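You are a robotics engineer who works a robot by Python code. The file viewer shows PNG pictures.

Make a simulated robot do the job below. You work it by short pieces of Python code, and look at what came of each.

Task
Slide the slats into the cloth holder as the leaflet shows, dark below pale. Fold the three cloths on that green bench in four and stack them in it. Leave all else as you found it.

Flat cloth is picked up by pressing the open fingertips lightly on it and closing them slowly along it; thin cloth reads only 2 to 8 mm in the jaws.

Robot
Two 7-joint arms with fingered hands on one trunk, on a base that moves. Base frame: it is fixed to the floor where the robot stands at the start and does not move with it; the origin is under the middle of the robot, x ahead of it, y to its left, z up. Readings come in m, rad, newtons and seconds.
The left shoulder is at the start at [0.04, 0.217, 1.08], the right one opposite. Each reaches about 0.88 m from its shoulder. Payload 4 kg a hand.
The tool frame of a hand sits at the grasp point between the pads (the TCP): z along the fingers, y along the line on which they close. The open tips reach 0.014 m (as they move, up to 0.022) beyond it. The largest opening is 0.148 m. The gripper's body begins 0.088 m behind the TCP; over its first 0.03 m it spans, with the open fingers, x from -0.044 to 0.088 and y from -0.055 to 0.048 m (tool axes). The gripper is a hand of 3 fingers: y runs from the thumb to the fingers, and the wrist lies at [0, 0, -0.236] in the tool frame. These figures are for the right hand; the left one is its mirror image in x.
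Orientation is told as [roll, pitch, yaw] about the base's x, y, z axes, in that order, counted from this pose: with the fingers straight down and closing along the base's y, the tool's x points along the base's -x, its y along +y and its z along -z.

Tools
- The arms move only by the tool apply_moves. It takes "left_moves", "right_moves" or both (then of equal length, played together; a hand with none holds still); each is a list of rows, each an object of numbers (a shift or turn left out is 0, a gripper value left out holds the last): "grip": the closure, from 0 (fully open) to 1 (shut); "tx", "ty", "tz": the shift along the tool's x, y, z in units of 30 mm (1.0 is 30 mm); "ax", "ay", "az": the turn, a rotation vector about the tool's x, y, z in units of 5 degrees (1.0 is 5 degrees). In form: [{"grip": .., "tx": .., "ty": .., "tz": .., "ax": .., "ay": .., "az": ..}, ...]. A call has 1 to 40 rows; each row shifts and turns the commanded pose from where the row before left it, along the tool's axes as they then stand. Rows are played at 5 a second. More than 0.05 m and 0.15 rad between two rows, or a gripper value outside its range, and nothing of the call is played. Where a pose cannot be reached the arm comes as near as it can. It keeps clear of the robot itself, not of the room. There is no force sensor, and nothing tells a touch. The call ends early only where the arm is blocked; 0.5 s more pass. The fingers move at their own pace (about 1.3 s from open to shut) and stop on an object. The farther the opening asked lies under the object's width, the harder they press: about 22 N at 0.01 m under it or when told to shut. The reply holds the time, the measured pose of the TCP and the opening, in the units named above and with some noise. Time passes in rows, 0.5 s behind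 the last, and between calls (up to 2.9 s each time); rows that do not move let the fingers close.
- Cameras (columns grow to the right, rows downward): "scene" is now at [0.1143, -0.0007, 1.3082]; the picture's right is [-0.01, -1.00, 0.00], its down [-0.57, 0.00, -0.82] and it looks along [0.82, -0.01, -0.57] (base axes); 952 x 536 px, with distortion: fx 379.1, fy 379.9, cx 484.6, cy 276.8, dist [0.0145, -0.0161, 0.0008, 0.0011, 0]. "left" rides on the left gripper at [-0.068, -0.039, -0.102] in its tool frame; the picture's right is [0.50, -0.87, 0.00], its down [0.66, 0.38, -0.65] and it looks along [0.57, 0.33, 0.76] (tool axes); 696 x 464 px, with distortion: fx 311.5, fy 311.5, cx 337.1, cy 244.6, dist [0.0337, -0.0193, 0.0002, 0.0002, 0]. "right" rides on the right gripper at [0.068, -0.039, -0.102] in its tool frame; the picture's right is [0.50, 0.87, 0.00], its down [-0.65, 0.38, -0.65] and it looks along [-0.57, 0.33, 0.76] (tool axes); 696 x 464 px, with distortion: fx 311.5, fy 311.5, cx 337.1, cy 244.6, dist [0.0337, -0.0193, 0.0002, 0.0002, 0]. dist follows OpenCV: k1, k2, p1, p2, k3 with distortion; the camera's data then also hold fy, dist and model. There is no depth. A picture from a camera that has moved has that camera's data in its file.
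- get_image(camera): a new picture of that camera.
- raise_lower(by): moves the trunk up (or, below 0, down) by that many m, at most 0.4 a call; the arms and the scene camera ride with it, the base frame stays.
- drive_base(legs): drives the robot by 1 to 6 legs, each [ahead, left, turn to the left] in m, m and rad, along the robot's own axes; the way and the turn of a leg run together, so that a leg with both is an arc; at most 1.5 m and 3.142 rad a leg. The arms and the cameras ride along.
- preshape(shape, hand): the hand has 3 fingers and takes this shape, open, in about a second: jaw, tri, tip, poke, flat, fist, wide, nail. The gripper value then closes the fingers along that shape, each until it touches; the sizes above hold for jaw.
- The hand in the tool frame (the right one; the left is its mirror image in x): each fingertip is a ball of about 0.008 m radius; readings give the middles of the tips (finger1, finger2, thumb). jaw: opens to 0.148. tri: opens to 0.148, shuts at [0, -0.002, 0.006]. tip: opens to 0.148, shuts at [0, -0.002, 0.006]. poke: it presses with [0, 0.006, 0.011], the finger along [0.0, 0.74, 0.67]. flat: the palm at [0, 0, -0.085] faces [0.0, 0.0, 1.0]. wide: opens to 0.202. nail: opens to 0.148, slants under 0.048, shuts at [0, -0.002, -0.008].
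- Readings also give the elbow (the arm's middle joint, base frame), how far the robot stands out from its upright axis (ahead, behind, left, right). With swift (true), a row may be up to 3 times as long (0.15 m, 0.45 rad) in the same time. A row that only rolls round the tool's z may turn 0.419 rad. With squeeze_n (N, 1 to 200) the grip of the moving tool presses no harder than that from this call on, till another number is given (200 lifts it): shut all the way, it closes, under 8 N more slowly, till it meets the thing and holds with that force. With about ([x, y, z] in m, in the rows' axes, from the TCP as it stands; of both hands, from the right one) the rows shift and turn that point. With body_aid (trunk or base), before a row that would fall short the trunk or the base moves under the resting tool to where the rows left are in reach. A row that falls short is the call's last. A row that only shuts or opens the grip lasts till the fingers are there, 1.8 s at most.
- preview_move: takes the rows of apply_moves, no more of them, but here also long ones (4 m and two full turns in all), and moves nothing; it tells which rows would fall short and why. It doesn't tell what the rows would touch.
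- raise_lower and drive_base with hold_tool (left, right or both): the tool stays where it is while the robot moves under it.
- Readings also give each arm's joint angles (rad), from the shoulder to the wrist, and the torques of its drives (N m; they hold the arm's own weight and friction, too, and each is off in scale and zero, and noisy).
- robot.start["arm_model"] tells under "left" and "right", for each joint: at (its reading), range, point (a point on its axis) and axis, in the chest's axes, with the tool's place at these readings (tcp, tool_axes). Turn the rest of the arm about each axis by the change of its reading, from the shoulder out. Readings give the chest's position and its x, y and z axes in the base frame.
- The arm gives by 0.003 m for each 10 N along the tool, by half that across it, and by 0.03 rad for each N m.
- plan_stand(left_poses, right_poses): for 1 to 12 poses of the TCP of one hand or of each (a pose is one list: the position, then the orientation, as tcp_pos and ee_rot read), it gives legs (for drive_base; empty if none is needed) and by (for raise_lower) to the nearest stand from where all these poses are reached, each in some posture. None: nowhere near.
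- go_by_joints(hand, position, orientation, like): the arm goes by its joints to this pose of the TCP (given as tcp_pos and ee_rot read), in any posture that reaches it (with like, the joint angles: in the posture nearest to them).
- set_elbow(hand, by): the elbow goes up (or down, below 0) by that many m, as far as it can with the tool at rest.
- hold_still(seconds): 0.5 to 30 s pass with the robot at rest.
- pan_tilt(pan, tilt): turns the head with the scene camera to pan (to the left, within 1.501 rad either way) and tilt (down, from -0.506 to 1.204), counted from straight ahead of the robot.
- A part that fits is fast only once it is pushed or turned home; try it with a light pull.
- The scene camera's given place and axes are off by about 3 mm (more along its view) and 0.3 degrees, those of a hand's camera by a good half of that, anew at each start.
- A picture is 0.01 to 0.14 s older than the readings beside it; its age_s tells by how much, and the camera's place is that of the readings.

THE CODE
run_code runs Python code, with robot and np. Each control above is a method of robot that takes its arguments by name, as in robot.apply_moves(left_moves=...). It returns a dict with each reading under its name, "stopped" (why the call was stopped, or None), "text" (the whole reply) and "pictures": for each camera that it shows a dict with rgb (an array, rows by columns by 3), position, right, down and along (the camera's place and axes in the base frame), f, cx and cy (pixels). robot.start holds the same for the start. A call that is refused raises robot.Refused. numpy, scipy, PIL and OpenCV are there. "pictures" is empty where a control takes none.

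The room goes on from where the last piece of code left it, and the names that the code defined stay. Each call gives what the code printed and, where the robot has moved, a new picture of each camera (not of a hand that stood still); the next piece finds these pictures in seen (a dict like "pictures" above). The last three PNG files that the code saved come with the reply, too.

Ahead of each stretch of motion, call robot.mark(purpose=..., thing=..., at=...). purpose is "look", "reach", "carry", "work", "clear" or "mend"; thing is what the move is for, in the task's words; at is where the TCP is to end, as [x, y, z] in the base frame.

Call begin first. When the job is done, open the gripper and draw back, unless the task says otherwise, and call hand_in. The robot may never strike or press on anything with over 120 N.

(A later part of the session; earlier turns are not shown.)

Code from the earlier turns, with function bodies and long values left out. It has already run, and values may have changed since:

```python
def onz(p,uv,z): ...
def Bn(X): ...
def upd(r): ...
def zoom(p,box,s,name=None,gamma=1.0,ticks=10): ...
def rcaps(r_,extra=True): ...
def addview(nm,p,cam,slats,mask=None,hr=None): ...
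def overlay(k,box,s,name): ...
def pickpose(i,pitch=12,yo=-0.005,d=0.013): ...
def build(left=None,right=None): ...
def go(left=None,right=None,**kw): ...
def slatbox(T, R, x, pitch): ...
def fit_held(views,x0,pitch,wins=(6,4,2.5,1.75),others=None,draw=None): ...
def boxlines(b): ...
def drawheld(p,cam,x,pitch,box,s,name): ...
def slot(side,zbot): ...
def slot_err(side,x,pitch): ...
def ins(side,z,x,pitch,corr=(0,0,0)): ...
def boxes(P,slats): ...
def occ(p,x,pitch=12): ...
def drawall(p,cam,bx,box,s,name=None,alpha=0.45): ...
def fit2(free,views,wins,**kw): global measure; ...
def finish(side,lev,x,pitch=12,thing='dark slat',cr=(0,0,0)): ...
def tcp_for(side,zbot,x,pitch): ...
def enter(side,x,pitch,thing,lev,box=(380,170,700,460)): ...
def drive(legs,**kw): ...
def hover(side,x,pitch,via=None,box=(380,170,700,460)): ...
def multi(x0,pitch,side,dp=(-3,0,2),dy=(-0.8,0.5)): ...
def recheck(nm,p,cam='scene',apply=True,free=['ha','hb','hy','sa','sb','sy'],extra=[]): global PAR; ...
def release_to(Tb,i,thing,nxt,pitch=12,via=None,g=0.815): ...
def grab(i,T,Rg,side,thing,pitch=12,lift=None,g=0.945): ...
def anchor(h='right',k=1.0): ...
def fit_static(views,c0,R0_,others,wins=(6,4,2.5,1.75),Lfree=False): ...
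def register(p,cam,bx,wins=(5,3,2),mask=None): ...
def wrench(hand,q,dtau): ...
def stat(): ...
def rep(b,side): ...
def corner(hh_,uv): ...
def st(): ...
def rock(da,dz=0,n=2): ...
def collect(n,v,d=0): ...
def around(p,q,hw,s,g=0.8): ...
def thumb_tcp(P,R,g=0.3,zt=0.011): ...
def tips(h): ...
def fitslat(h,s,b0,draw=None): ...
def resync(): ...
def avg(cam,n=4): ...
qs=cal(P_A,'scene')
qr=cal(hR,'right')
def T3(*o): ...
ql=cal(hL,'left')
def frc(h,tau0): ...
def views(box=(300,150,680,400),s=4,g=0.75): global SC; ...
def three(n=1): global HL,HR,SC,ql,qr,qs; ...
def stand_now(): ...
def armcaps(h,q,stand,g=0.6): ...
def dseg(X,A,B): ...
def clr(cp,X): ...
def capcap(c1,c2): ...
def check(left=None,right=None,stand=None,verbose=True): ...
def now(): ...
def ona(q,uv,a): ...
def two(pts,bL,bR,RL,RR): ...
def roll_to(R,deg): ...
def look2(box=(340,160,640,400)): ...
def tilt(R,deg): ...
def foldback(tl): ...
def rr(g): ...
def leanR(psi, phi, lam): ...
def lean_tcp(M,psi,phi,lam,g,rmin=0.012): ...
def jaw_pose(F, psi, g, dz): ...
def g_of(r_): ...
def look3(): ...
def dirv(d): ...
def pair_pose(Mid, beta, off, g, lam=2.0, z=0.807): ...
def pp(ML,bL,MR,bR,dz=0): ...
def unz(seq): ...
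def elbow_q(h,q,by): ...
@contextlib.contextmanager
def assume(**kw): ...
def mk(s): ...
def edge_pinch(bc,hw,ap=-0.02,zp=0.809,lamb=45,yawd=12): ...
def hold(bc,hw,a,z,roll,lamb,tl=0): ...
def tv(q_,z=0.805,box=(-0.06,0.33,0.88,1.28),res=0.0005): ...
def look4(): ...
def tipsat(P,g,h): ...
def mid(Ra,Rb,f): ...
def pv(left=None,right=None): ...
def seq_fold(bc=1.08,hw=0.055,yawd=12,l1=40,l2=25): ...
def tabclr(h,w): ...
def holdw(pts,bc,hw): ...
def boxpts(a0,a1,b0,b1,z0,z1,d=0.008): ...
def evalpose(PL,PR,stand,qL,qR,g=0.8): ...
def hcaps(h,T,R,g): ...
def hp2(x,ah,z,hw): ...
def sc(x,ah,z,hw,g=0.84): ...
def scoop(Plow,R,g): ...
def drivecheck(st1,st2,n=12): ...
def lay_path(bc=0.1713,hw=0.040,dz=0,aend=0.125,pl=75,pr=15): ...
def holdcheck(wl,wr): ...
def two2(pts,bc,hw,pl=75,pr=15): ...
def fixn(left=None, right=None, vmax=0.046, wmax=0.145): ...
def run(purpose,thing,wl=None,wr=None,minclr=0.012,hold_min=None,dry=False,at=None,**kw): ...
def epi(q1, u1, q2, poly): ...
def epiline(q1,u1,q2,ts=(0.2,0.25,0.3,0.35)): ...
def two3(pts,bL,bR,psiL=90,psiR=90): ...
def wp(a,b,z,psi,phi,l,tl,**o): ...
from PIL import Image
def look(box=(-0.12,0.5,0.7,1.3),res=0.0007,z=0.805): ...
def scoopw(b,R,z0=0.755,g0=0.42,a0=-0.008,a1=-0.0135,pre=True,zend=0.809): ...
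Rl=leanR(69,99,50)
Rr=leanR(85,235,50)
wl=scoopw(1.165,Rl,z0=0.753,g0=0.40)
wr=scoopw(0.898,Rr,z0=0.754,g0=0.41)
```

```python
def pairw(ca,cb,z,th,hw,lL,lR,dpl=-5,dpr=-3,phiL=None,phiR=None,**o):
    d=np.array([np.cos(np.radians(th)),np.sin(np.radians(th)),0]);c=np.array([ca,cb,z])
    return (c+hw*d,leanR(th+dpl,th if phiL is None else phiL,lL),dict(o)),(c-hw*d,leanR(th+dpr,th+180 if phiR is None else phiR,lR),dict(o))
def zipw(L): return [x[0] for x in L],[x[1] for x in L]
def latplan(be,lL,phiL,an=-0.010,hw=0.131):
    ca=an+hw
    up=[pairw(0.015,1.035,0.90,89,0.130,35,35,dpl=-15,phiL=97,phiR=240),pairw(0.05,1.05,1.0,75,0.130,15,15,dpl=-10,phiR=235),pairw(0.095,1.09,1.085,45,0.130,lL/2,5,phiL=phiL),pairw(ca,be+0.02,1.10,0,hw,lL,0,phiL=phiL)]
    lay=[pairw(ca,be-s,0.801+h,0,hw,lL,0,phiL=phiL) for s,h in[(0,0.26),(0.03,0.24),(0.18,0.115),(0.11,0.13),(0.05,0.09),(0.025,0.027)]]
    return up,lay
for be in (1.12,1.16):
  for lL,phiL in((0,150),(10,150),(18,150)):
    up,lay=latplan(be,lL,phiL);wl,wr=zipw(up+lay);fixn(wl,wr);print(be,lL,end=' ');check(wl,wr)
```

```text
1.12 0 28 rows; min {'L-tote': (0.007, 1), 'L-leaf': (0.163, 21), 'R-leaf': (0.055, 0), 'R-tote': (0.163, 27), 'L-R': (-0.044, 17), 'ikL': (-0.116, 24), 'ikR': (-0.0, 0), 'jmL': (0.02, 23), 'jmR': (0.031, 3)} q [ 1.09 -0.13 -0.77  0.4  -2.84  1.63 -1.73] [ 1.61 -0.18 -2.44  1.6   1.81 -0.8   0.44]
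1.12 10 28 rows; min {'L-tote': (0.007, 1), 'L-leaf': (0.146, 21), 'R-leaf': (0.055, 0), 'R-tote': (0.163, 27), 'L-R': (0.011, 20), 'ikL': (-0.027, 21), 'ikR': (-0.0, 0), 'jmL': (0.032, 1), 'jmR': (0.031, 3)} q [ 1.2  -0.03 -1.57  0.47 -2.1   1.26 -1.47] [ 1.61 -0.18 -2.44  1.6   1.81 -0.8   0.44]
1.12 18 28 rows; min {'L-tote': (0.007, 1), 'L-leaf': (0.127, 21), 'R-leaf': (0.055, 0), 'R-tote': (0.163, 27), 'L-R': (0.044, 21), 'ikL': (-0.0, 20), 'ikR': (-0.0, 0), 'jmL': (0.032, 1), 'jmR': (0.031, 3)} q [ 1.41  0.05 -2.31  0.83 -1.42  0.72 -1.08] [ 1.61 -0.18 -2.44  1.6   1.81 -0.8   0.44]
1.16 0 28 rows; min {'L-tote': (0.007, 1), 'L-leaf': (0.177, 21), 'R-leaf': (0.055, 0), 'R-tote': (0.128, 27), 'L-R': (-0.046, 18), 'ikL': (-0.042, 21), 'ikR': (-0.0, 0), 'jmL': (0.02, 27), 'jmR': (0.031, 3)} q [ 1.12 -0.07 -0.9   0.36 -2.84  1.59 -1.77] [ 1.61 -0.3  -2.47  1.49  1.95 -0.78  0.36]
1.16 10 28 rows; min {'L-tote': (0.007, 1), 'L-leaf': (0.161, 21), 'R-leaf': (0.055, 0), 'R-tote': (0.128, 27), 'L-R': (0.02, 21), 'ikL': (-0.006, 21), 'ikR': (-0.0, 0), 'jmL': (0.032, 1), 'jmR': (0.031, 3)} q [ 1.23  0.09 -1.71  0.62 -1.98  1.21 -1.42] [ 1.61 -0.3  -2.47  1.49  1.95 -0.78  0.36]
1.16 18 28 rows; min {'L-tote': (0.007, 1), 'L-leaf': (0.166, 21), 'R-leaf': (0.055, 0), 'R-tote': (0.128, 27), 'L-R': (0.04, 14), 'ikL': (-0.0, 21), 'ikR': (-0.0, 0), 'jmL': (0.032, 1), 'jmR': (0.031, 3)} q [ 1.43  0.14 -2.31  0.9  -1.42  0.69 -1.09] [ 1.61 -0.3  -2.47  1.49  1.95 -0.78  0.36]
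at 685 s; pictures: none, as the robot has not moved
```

```python
def upplan(be,lL=18,phiL=150,lR=10,phiR=250,an=-0.010,hw=0.131):
    ca=an+hw
    return [pairw(-0.03,1.04,0.86,90,0.131,44,46,dpl=-18,dpr=12,phiL=97,phiR=262),pairw(-0.02,1.04,0.94,88,0.130,25,26,dpl=-10,dpr=5,phiL=100,phiR=268),pairw(0.03,1.05,1.03,72,0.130,15,12,dpl=-6,phiL=120,phiR=262),
            pairw(0.09,1.09,1.09,40,0.130,15,lR,phiL=phiL,phiR=phiR),pairw(ca,be+0.02,1.10,0,hw,lL,lR,phiL=phiL,phiR=phiR)]
def layplan(be,pts,lL=18,phiL=150,lR=10,phiR=250,an=-0.010,hw=0.131,**o):
    return [pairw(an+hw,be-s,0.801+h,0,hw,lL,lR,phiL=phiL,phiR=phiR,**o) for s,h in pts]
pts=[(0,0.26),(0.03,0.24),(0.18,0.115),(0.11,0.13),(0.05,0.09),(0.025,0.027)]
for be in (1.13,1.16):
  for lR,phiR in((10,250),(15,230),(15,200)):
    wl,wr=zipw(upplan(be,lR=lR,phiR=phiR)+layplan(be,pts,lR=lR,phiR=phiR));fixn(wl,wr);print(be,lR,phiR,end=' ');check(wl,wr)
print(pv(wl,wr))
```

```text
1.13 10 250 32 rows; min {'L-tote': (0.041, 0), 'L-leaf': (0.136, 25), 'R-leaf': (0.035, 2), 'R-tote': (0.163, 31), 'L-R': (0.086, 18), 'ikL': (-0.0, 5), 'ikR': (-0.0, 6), 'jmL': (0.122, 0), 'jmR': (0.043, 29)} q [ 1.38  0.1  -2.19  0.85 -1.57  0.78 -1.07] [ 1.22  0.16 -1.89  1.71 -2.44  1.32  2.95]
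1.13 15 230 32 rows; min {'L-tote': (0.041, 0), 'L-leaf': (0.136, 25), 'R-leaf': (0.035, 2), 'R-tote': (0.167, 31), 'L-R': (0.104, 18), 'ikL': (-0.0, 5), 'ikR': (-0.0, 18), 'jmL': (0.122, 0), 'jmR': (0.055, 30)} q [ 1.38  0.1  -2.19  0.85 -1.57  0.78 -1.07] [ 1.1   0.2  -1.78  1.8  -2.71  1.45  2.94]
1.13 15 200 33 rows; min {'L-tote': (0.041, 0), 'L-leaf': (0.136, 26), 'R-leaf': (0.035, 2), 'R-tote': (0.164, 32), 'L-R': (0.074, 19), 'ikL': (-0.0, 5), 'ikR': (-0.0, 32), 'jmL': (0.122, 0), 'jmR': (0.02, 32)} q [ 1.38  0.1  -2.19  0.85 -1.57  0.78 -1.07] [ 1.13  0.12 -1.85  1.8  -2.82  1.6   2.98]
1.16 10 250 32 rows; min {'L-tote': (0.041, 0), 'L-leaf': (0.166, 25), 'R-leaf': (0.035, 2), 'R-tote': (0.135, 31), 'L-R': (0.082, 18), 'ikL': (-0.0, 25), 'ikR': (-0.0, 6), 'jmL': (0.122, 0), 'jmR': (0.042, 29)} q [ 1.39  0.17 -2.19  0.9  -1.57  0.76 -1.09] [ 1.21  0.08 -1.87  1.64 -2.43  1.34  2.94]
1.16 15 230 32 rows; min {'L-tote': (0.041, 0), 'L-leaf': (0.166, 25), 'R-leaf': (0.035, 2), 'R-tote': (0.14, 31), 'L-R': (0.092, 18), 'ikL': (-0.0, 25), 'ikR': (-0.0, 18), 'jmL': (0.122, 0), 'jmR': (0.038, 29)} q [ 1.39  0.17 -2.19  0.9  -1.57  0.76 -1.09] [ 1.11  0.12 -1.79  1.73 -2.7   1.45  2.95]
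1.16 15 200 33 rows; min {'L-tote': (0.041, 0), 'L-leaf': (0.166, 26), 'R-leaf': (0.035, 2), 'R-tote': (0.137, 32), 'L-R': (0.062, 19), 'ikL': (-0.0, 26), 'ikR': (-0.0, 19), 'jmL': (0.122, 0), 'jmR': (0.035, 28)} q [ 1.39  0.17 -2.19  0.9  -1.57  0.76 -1.09] [ 1.11  0.05 -1.82  1.72 -2.82  1.63  2.96]
every row is in reach
at 685 s; pictures: scene
```

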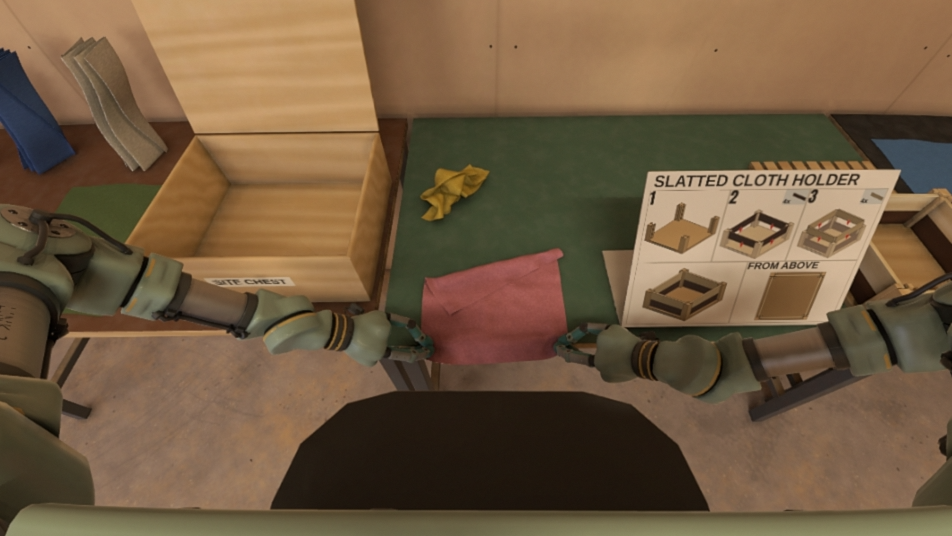

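```python
def upplan(be,lL=18,phiL=150,lR=10,phiR=250,an=-0.010,hw=0.131):
    ca=an+hw
    return [pairw(-0.03,1.04,0.86,90,0.131,44,46,dpl=-18,dpr=12,phiL=97,phiR=262),pairw(-0.02,1.04,0.94,88,0.130,25,26,dpl=-10,dpr=8,phiL=100,phiR=268),pairw(0.03,1.05,1.03,72,0.130,15,12,dpl=-6,dpr=8,phiL=120,phiR=262),
            pairw(0.09,1.09,1.09,40,0.130,15,lR,dpr=10,phiL=phiL,phiR=phiR),pairw(ca,be+0.02,1.10,0,hw,lL,lR,dpr=12,phiL=phiL,phiR=phiR)]
def layplan(be,pts,lL=18,phiL=150,lR=10,phiR=250,an=-0.010,hw=0.131,**o):
    return [pairw(an+hw,be-s,0.801+h,0,hw,lL,lR,dpr=12,phiL=phiL,phiR=phiR,**o) for s,h in pts]
wl,wr=zipw(upplan(1.14))
print(run('work','pink cloth',wl,wr))
upd(robot.hold_still(seconds=1.0));three(2)
zoom(SC,(330,130,630,400),3.5,'a.png',gamma=0.8,ticks=20)
```

```text
18 rows; min {'L-tote': (0.041, 0), 'L-leaf': (0.334, 17), 'R-leaf': (0.035, 2), 'R-tote': (0.201, 17), 'L-R': (0.084, 17), 'ikL': (-0.0, 5), 'ikR': (-0.0, 6), 'jmL': (0.122, 0), 'jmR': (0.162, 3)} q [ 1.93  0.34 -2.16  1.26 -1.48  1.13 -1.17] [ 2.01 -0.   -1.91  1.81 -1.59  1.18  2.73]
left [0.2531 1.1612 1.1   ] [ -7.81 -16.31  -4.13] gap 0.0003 q [ 1.92  0.37 -2.11  1.3  -1.55  1.16 -1.15]
   err mm [1.1 1.2 0. ] deg [ 0.   -0.05 -0.24]
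right [-0.0088  1.1624  1.1025] [ 8.53 -5.29 11.26] gap 0.0002 q [ 1.87  0.03 -1.73  1.82  2.14 -1.43  0.39]
   err mm [1.2 2.4 2.5] deg [ 0.03 -0.01 -0.35]
True
at 695 s; pictures: scene, right, left, a.png
```

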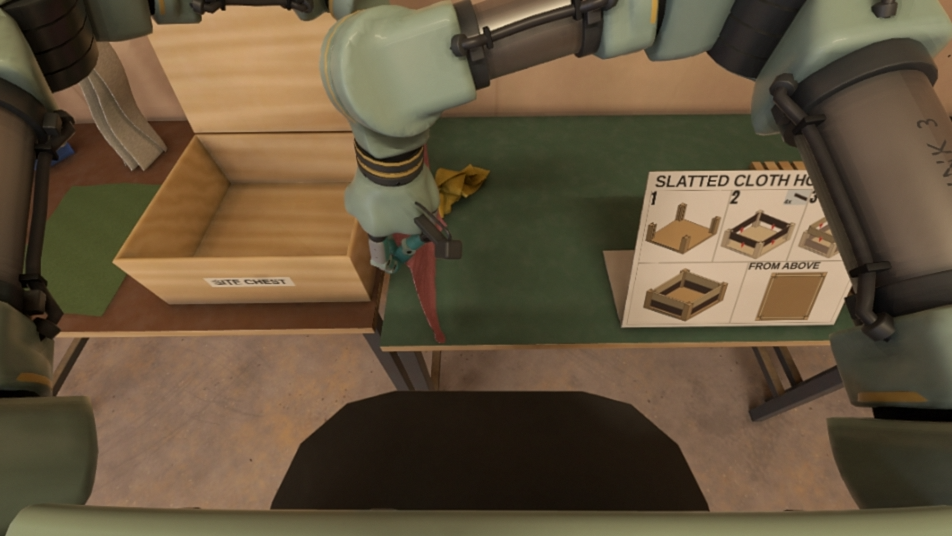

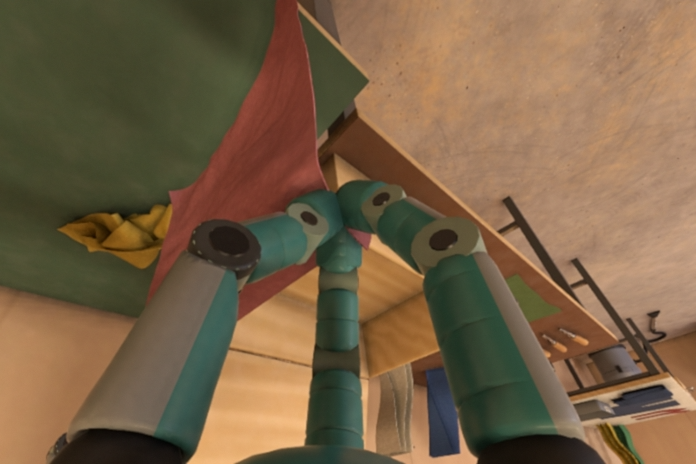

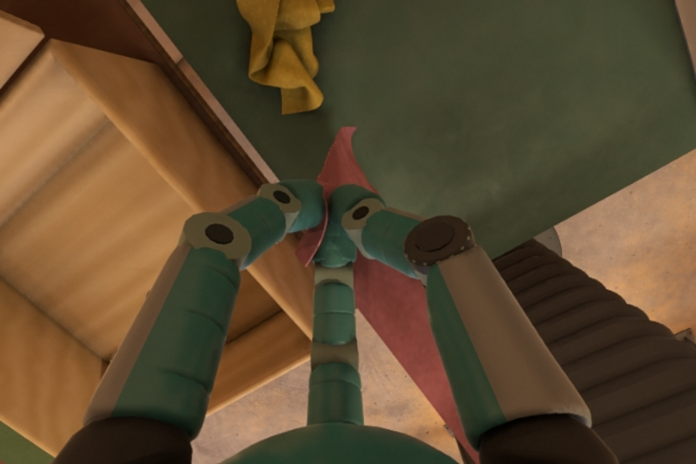

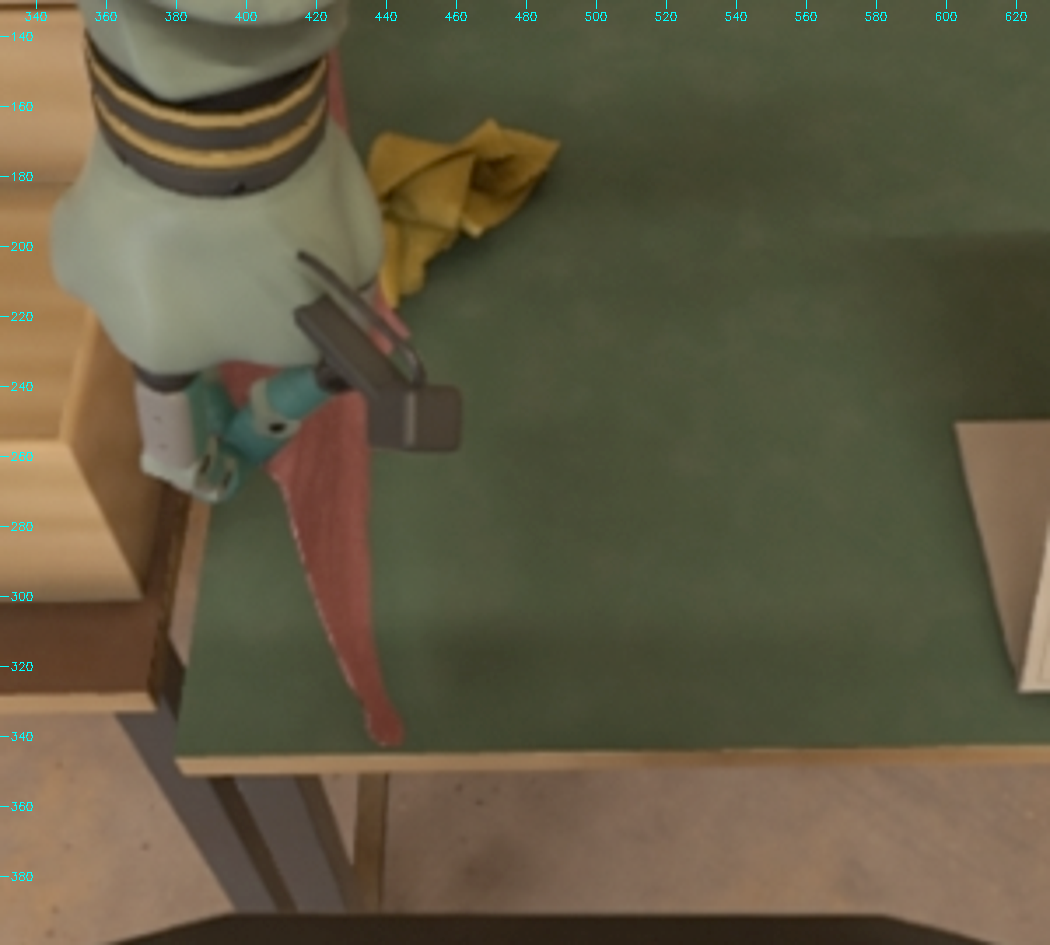

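```python
print(T3((ql,(355,128)),(qr,(168,192))))
for z in(0.82,0.83,0.84):print(Bn(onz(qs,np.array([443,341.]),z)).round(3))
print(tips('left').mean(0),tips('right').mean(0))
pts=[(0,0.26),(0.03,0.24),(0.18,0.115),(0.11,0.13),(0.05,0.09),(0.025,0.027)]
wl,wr=zipw(layplan(1.14,pts));run('work','pink cloth',wl,wr,dry=True)
```

```text
(array([0.2677, 1.1345, 0.8435]), [array([ 0.8, -0.7]), array([0.9, 0.4])])
[-0.004  1.129  0.82 ]
[-0.008  1.128  0.83 ]
[-0.013  1.127  0.84 ]
[0.2565 1.1621 1.0937] [-0.0088  1.1644  1.0954]
13 rows; min {'L-tote': (0.091, 12), 'L-leaf': (0.146, 6), 'R-leaf': (0.144, 6), 'R-tote': (0.147, 12), 'L-R': (0.088, 12), 'ikL': (-0.0, 7), 'ikR': (-0.0, 0), 'jmL': (0.195, 6), 'jmR': (0.4, 5)} q [ 1.37  0.13 -2.14  0.88 -1.64  0.8  -1.05] [ 1.27  0.12 -1.95  1.7   1.45 -1.25  0.31]
dry ok
at 695 s; pictures: scene
```

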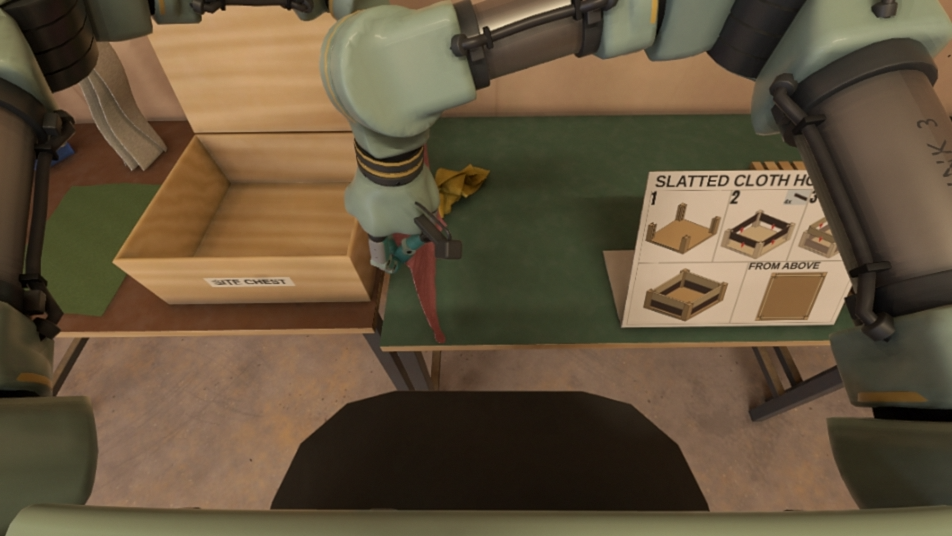

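```python
def latw(pts,lL=18,phiL=150,lR=10,phiR=250,an=-0.010,hw=0.131,dpr=12,dpl=-5,skew=0,**o):
    L=[]
    for p in pts:
        oo=dict(o);oo.update(p[2] if len(p)>2 else {})
        l,r=pairw(an+hw,p[0],p[1],0,hw,lL,lR,dpr=dpr,dpl=dpl,phiL=phiL,phiR=phiR,**oo);l[0][1]+=skew;L.append((l,r))
    return zipw(L)
wl,wr=latw([(1.01,1.10,dict(n=5)),(0.975,1.095,dict(n=3)),(0.98,1.09,dict(n=2)),(1.015,1.058,dict(n=2)),(1.045,1.035,dict(n=2)),(1.172,0.912,dict(n=7))],an=-0.013)
print(run('work','pink cloth',wl,wr))
look()
```

```text
21 rows; min {'L-tote': (0.063, 20), 'L-leaf': (0.161, 7), 'R-leaf': (0.189, 20), 'R-tote': (0.102, 20), 'L-R': (0.09, 0), 'ikL': (-0.0, 9), 'ikR': (-0.0, 8), 'jmL': (0.312, 7), 'jmR': (0.316, 7)} q [ 1.58  0.33 -2.17  1.18 -1.65  0.85 -1.02] [ 1.43 -0.02 -1.88  1.71  1.67 -1.34  0.4 ]
left [0.2505 1.1711 0.911 ] [ -7.83 -16.3   -4.  ] gap 0.0003 q [ 1.59  0.34 -2.17  1.21 -1.67  0.84 -1.  ]
   err mm [ 1.5 -0.9 -1. ] deg [-0.01 -0.03 -0.12]
right [-0.0115  1.1706  0.9113] [ 8.46 -5.3  11.63] gap 0.0002 q [ 1.44 -0.02 -1.88  1.72  1.66 -1.35  0.41]
   err mm [ 1.5 -1.4 -0.7] deg [-0.03 -0.03  0.02]
True
at 700 s; pictures: scene, right, left, b.png
```

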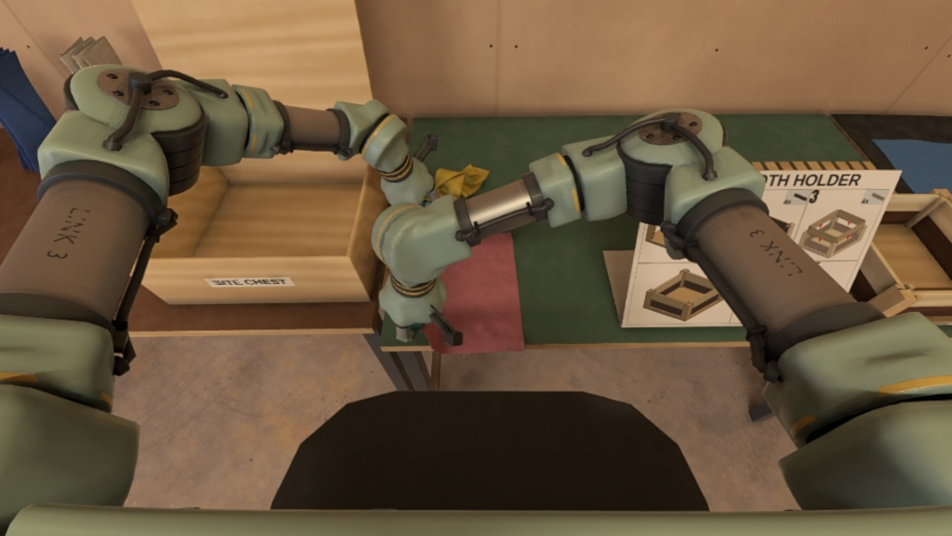

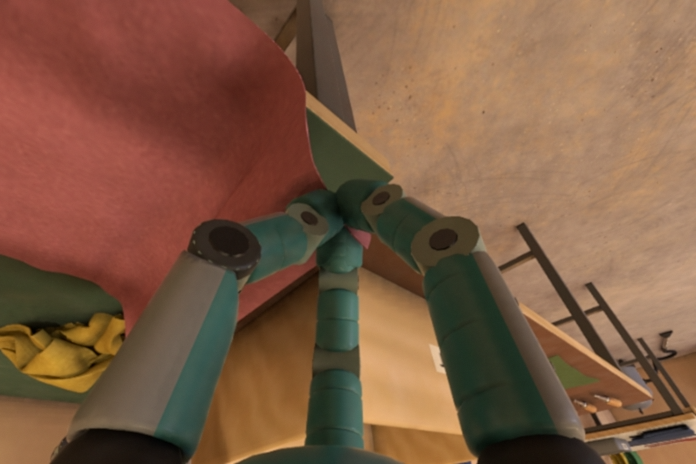

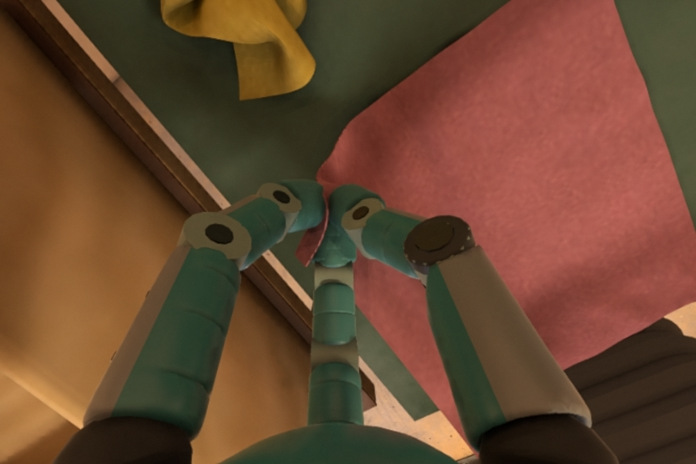

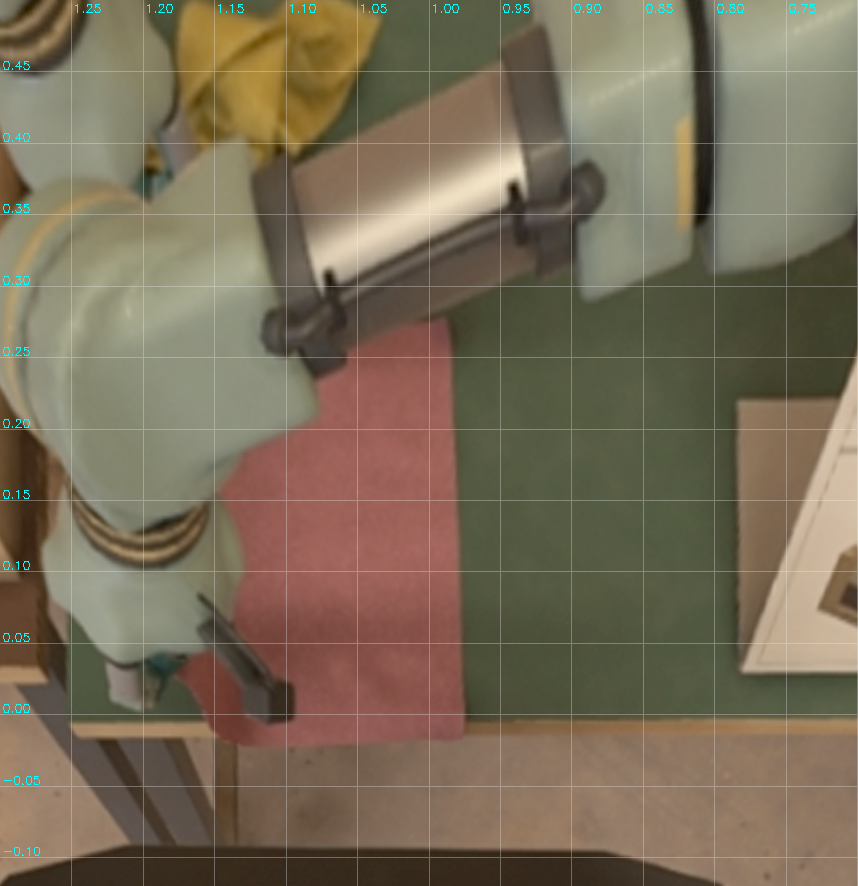

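```python
be=0.976
wl,wr=latw([(be+0.135,0.925,dict(n=3)),(be+0.09,0.911,dict(n=2)),(be+0.055,0.878,dict(n=2)),(be+0.036,0.835,dict(n=3))],an=-0.005,skew=0.011)
print(run('work','pink cloth',wl,wr))
look()
```

```text
10 rows; min {'L-tote': (0.079, 0), 'L-leaf': (0.212, 9), 'R-leaf': (0.135, 9), 'R-tote': (0.117, 0), 'L-R': (0.09, 9), 'ikL': (-0.0, 9), 'ikR': (-0.0, 6), 'jmL': (0.285, 9), 'jmR': (0.438, 0)} q [ 1.31 -0.12 -2.11  0.58 -1.58  0.9  -1.15] [ 1.28  0.4  -1.95  1.89  1.4  -1.24  0.21]
left [0.2602 1.0211 0.8334] [ -7.79 -16.1   -3.96] gap 0.0003 q [ 1.33 -0.1  -2.11  0.61 -1.6   0.9  -1.13]
   err mm [ 3.2 -1.9 -1.6] deg [ 0.04  0.16 -0.07]
right [-0.0036  1.0125  0.835 ] [ 8.68 -5.29 11.53] gap 0.0002 q [ 1.28  0.39 -1.93  1.9   1.4  -1.26  0.22]
   err mm [1.4 0.5 0. ] deg [ 0.18  0.02 -0.06]
True
at 702 s; pictures: scene, right, left, b.png
```

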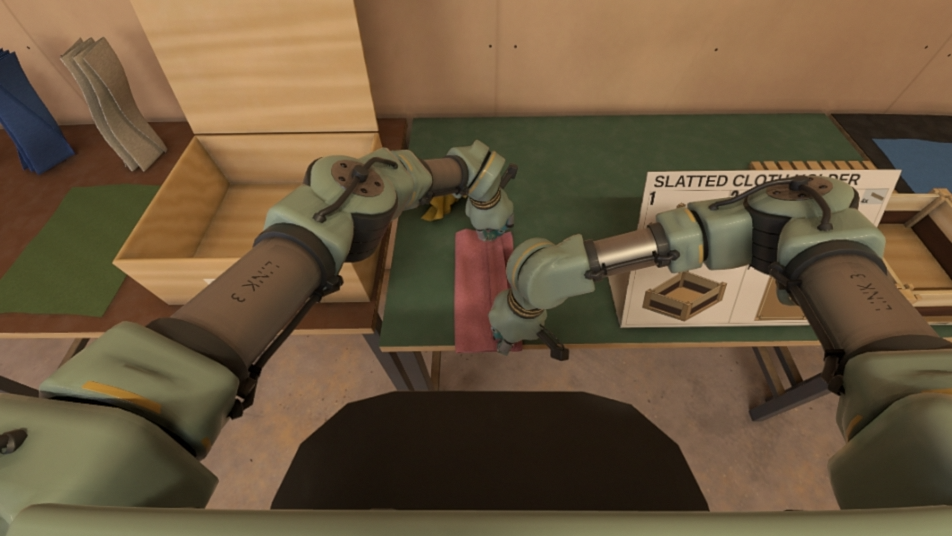

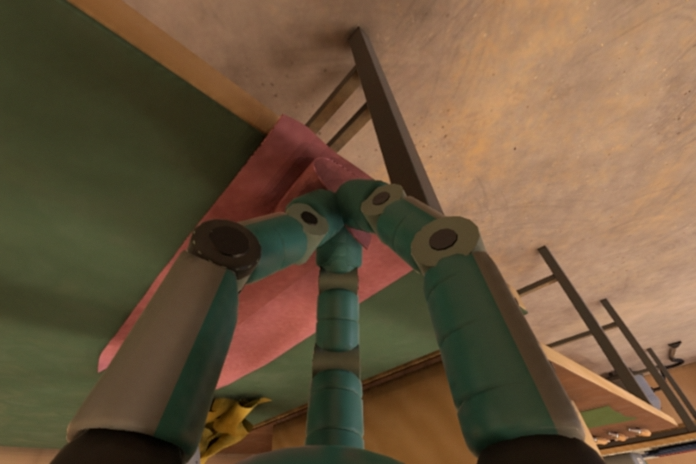

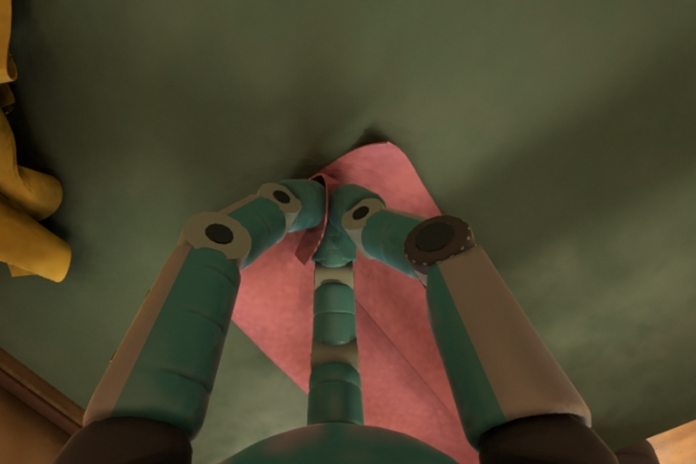

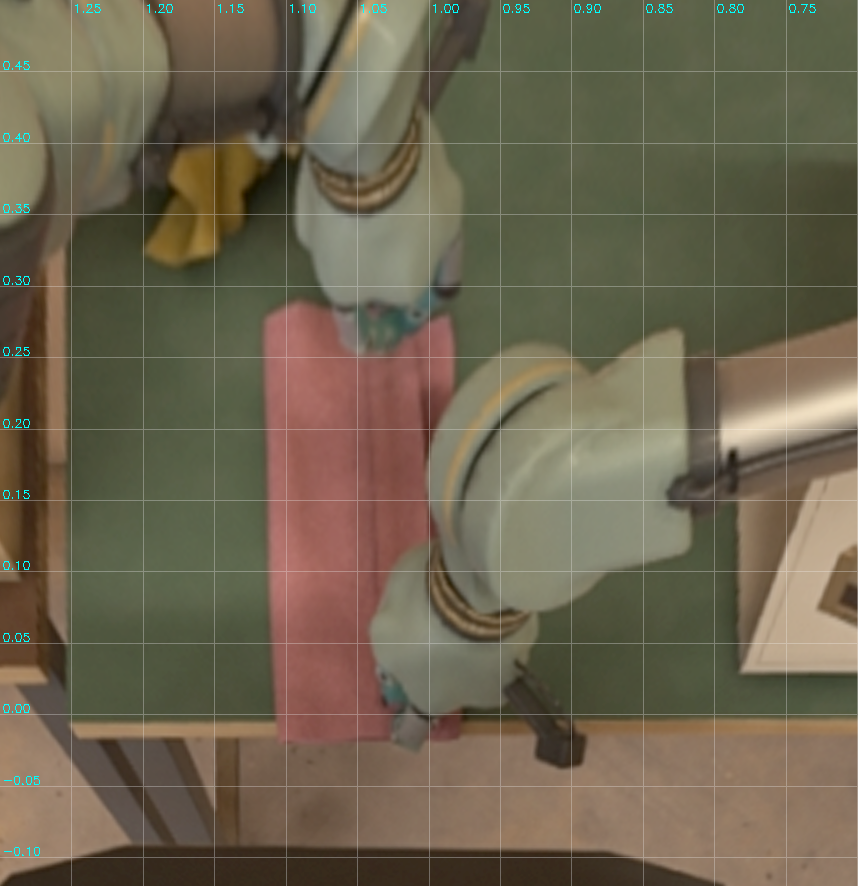

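```python
wl,wr=latw([(1.06,0.92,dict(n=3)),(1.13,1.02,dict(n=3)),(1.185,1.095,dict(n=3)),(1.19,1.095,dict(n=3)),(1.155,1.064,dict(n=2)),(1.085,1.045,dict(n=3)),(0.94,0.912,dict(n=8))],an=-0.016)
print(run('mend','pink cloth',wl,wr))
look()
```

```text
25 rows; min {'L-tote': (0.136, 5), 'L-leaf': (0.126, 24), 'R-leaf': (0.131, 24), 'R-tote': (0.176, 4), 'L-R': (0.085, 11), 'ikL': (-0.0, 24), 'ikR': (-0.0, 5), 'jmL': (0.147, 24), 'jmR': (0.356, 11)} q [ 1.44 -0.25 -2.12  0.58 -1.58  1.04 -1.07] [ 1.4   0.63 -1.89  2.14  1.54 -1.34  0.19]
left [0.2481 0.9381 0.9104] [ -7.83 -16.11  -3.87] gap 0.0003 q [ 1.46 -0.25 -2.11  0.6  -1.6   1.04 -1.06]
   err mm [ 2.1 -1.9 -1.6] deg [-0.01  0.15  0.  ]
right [-0.0157  0.9401  0.9114] [ 8.58 -5.29 11.48] gap 0.0002 q [ 1.42  0.63 -1.9   2.15  1.54 -1.34  0.2 ]
   err mm [ 0.3  0.1 -0.6] deg [ 0.08  0.   -0.12]
True
at 708 s; pictures: scene, right, left, b.png
```

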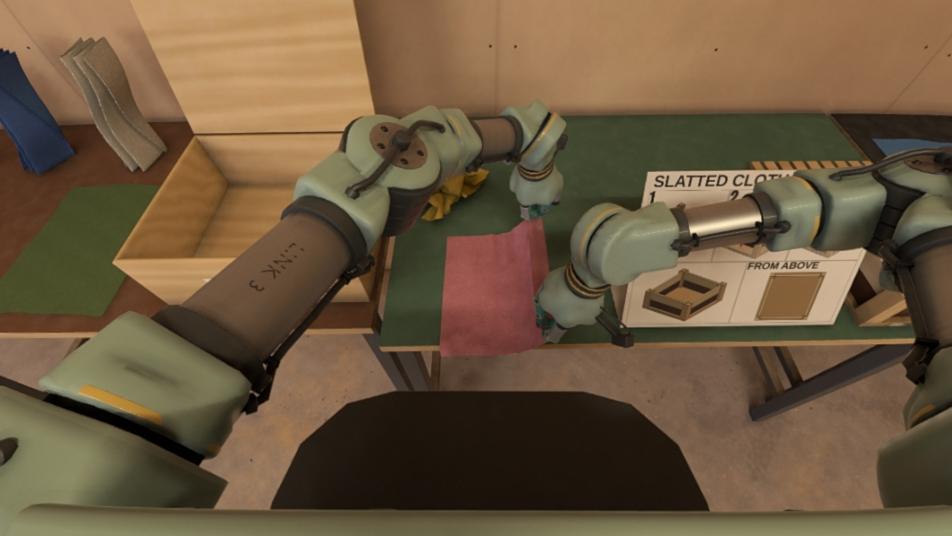

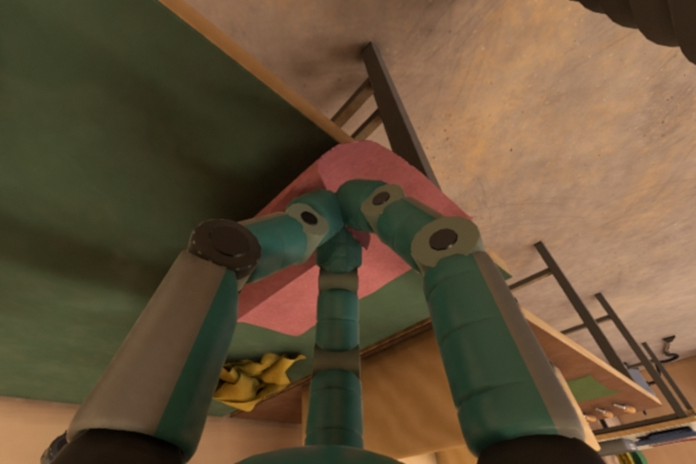

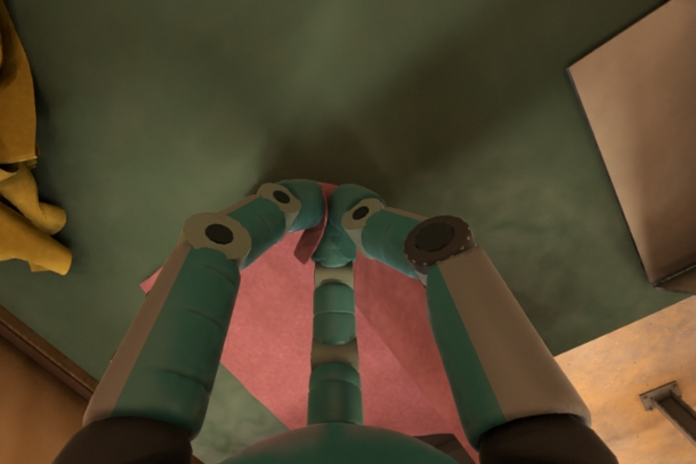

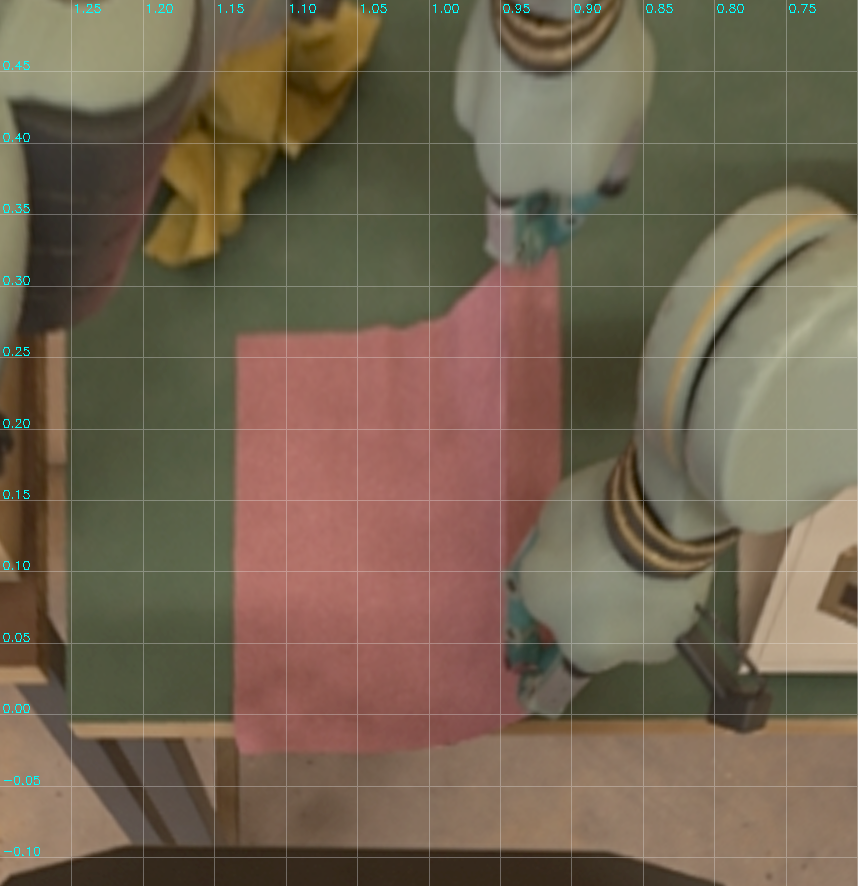

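```python
be=1.135
wl,wr=latw([(be-0.135,0.918,dict(n=3)),(be-0.09,0.905,dict(n=2)),(be-0.055,0.872,dict(n=2)),(be-0.034,0.832,dict(n=3))],an=-0.013,hw=0.130)
print(run('work','pink cloth',wl,wr))
look()
```

```text
10 rows; min {'L-tote': (0.105, 9), 'L-leaf': (0.145, 0), 'R-leaf': (0.146, 9), 'R-tote': (0.161, 9), 'L-R': (0.09, 9), 'ikL': (-0.0, 0), 'ikR': (-0.0, 6), 'jmL': (0.228, 0), 'jmR': (0.387, 0)} q [ 1.39  0.13 -2.16  0.93 -1.66  0.79 -0.99] [ 1.24  0.16 -1.9   1.75  1.44 -1.32  0.32]
left [0.2481 1.1002 0.8303] [ -7.81 -16.32  -3.94] gap 0.0003 q [ 1.42  0.13 -2.19  0.95 -1.65  0.77 -0.96]
   err mm [ 1.1 -0.8 -1.7] deg [ 0.01 -0.06 -0.05]
right [-0.0112  1.0999  0.8325] [ 8.56 -5.19 11.5 ] gap 0.0002 q [ 1.25  0.16 -1.91  1.76  1.44 -1.32  0.33]
   err mm [ 1.8 -1.1  0.5] deg [ 0.03  0.1  -0.1 ]
True
at 711 s; pictures: scene, right, left, b.png
```

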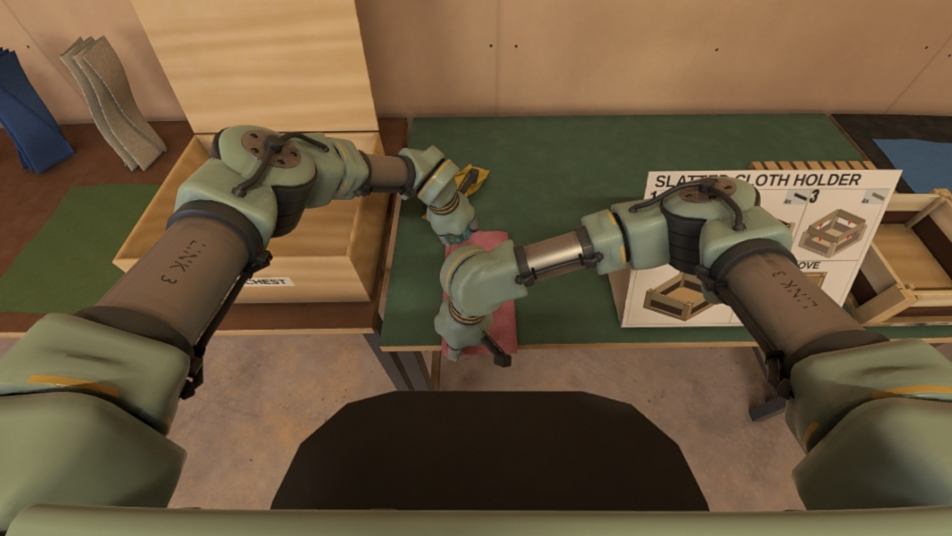

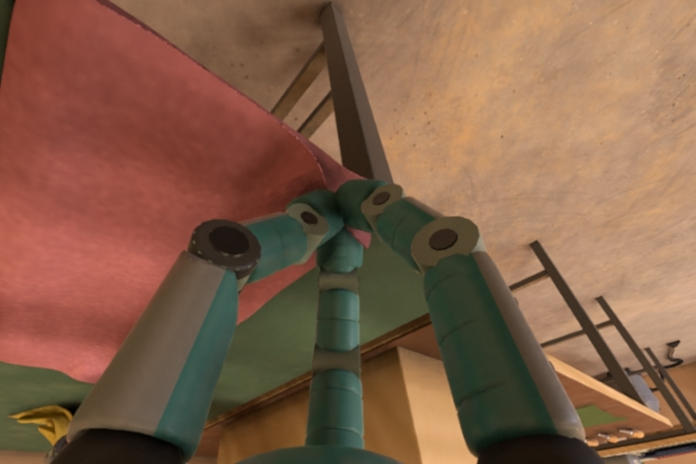

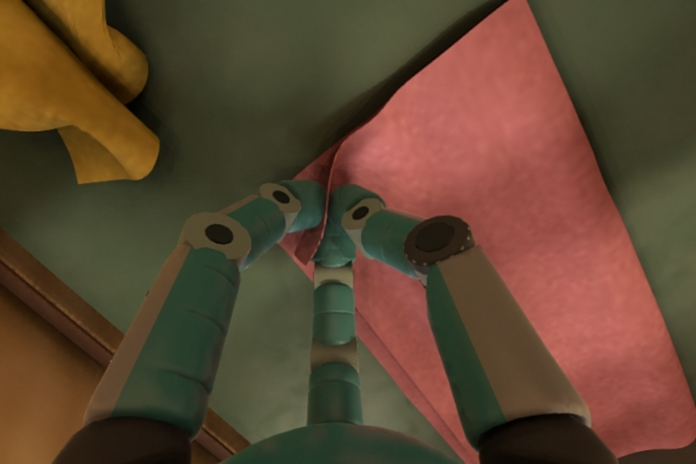

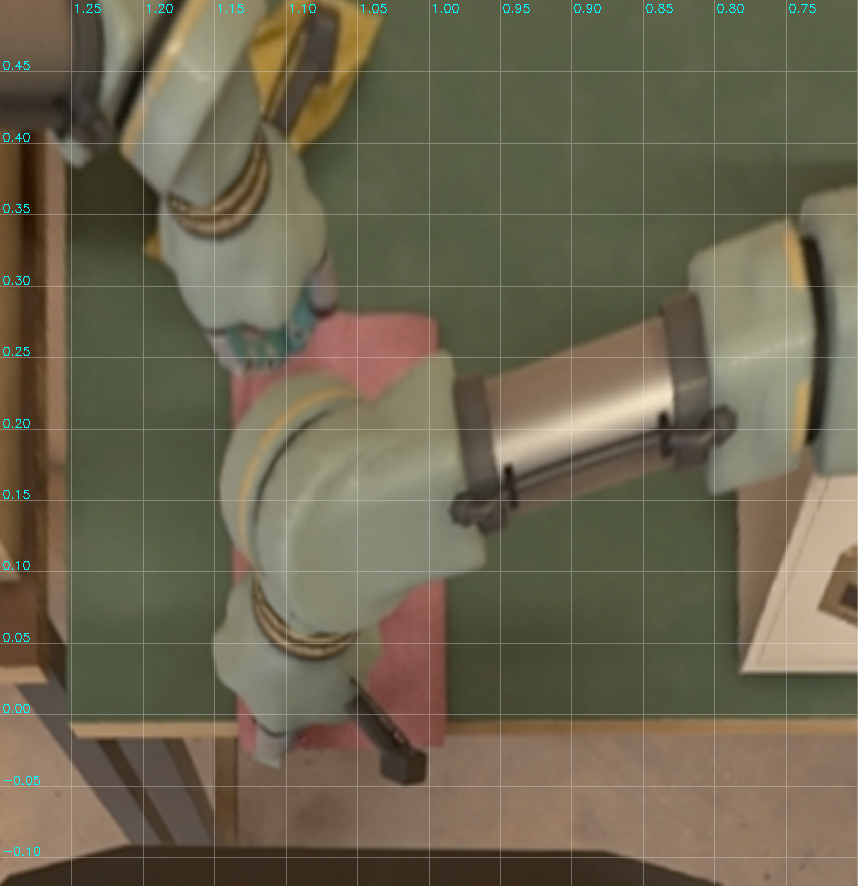

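```python
a1=zoom(HL,(260,120,480,464),2.8,ticks=20,gamma=0.7);a2=zoom(HR,(200,120,420,464),2.8,ticks=20,gamma=0.7)
Image.fromarray(np.hstack([a1,a2])).save('a.png')
for z in(0.803,0.812,0.822):print(z,Bn(onz(ql,np.array([[372,330],[445,430],[360,338],[440,445],[280,240]],float),z)).round(3)[:,:2].tolist())
```

```text
0.803 [[0.177, 1.126], [0.081, 1.129], [0.176, 1.135], [0.07, 1.139], [0.251, 1.135]]
0.812 [[0.183, 1.123], [0.093, 1.126], [0.182, 1.131], [0.082, 1.135], [0.253, 1.131]]
0.822 [[0.19, 1.119], [0.107, 1.122], [0.189, 1.127], [0.097, 1.131], [0.255, 1.127]]
at 711 s; pictures: a.png
```

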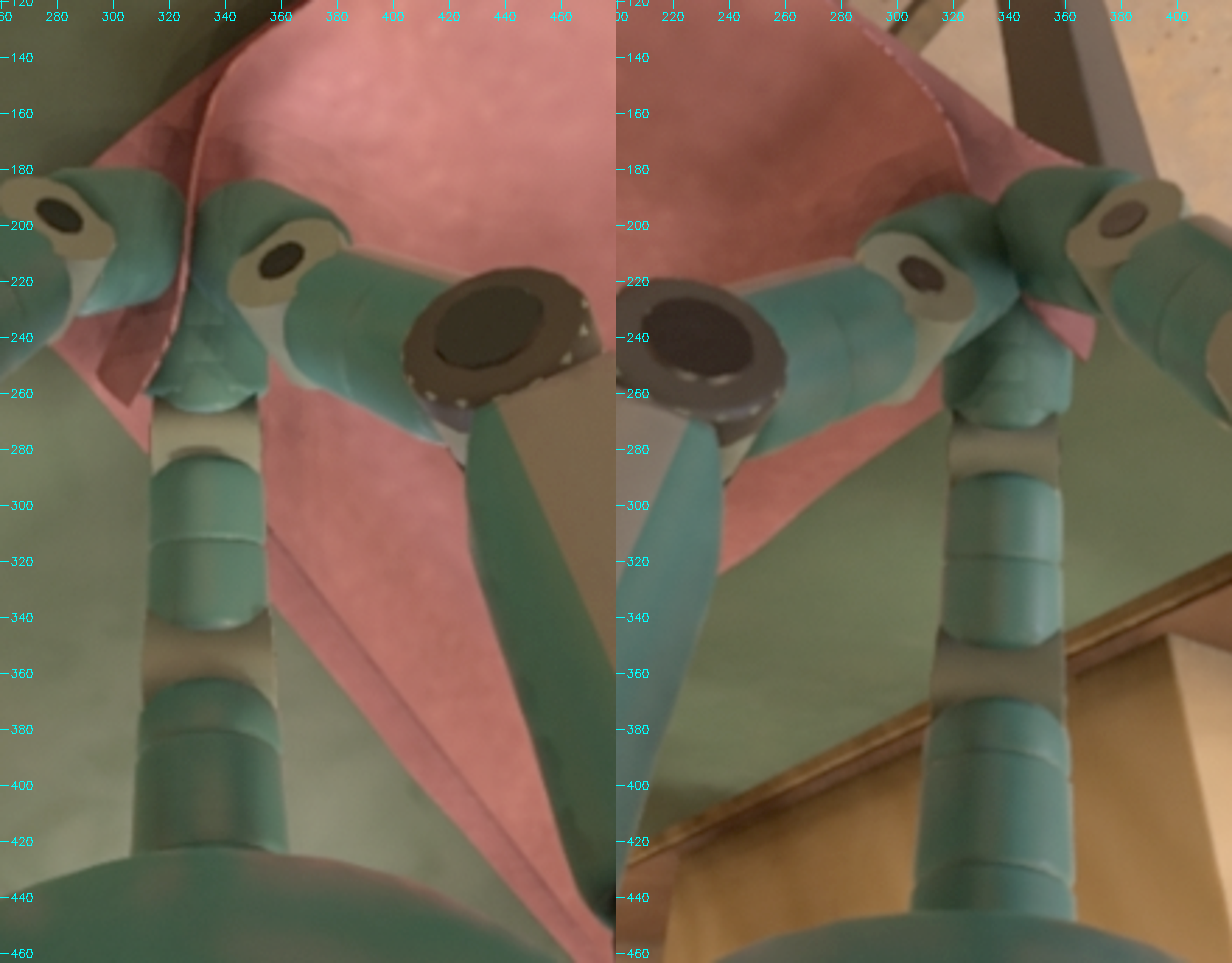

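```python
wl,wr=latw([(be-0.027,0.829,dict(n=2)),(be-0.027,0.832,dict(n=3,g=0.72)),(be-0.027,0.868,dict(n=2))],an=-0.013,hw=0.130)
Rl=leanR(64,94,50);Rr=leanR(-6,264,50)
wl+=[((0.11,1.15,0.91),leanR(30,130,12),dict(n=5)),((-0.03,1.15,0.88),leanR(55,100,28),dict(n=4,g=0.6)),(scoop((-0.065,1.138,0.778),Rl,0.54),Rl,dict(n=4,g=0.54))]
wr+=[((-0.04,1.03,0.88),leanR(5,260,22),dict(n=5)),((-0.055,1.0,0.85),leanR(0,264,38),dict(n=4,g=0.6)),(scoop((-0.065,0.988,0.778),Rr,0.54),Rr,dict(n=4,g=0.54))]
print(run('clear','pink cloth',wl,wr))
look()
```

```text
20 rows; min {'L-tote': (0.053, 14), 'L-leaf': (0.287, 7), 'R-leaf': (0.12, 19), 'R-tote': (0.151, 5), 'L-R': (0.039, 19), 'ikL': (-0.0, 18), 'ikR': (-0.0, 19), 'jmL': (0.297, 11), 'jmR': (0.4, 12)} q [ 1.12  0.77 -2.15  1.9  -2.14  0.05  0.85] [ 0.89  0.77 -1.81  1.91  1.16 -0.31 -0.25]
left [-0.0617  1.1147  0.815 ] [-30.87  41.56  52.08] gap 0.0672 q [ 1.08  0.8  -2.08  1.91 -2.02  0.1   0.68]
   err mm [ 1.7 -1.   0.9] deg [-0.04 -0.05  0.07]
right [-0.0627  1.0088  0.8144] [50.04  0.03 -5.96] gap 0.0676 q [ 0.88  0.78 -1.79  1.92  1.16 -0.33 -0.26]
   err mm [ 0.  -1.5  0.4] deg [0.04 0.02 0.04]
True
at 716 s; pictures: scene, right, left, b.png
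```

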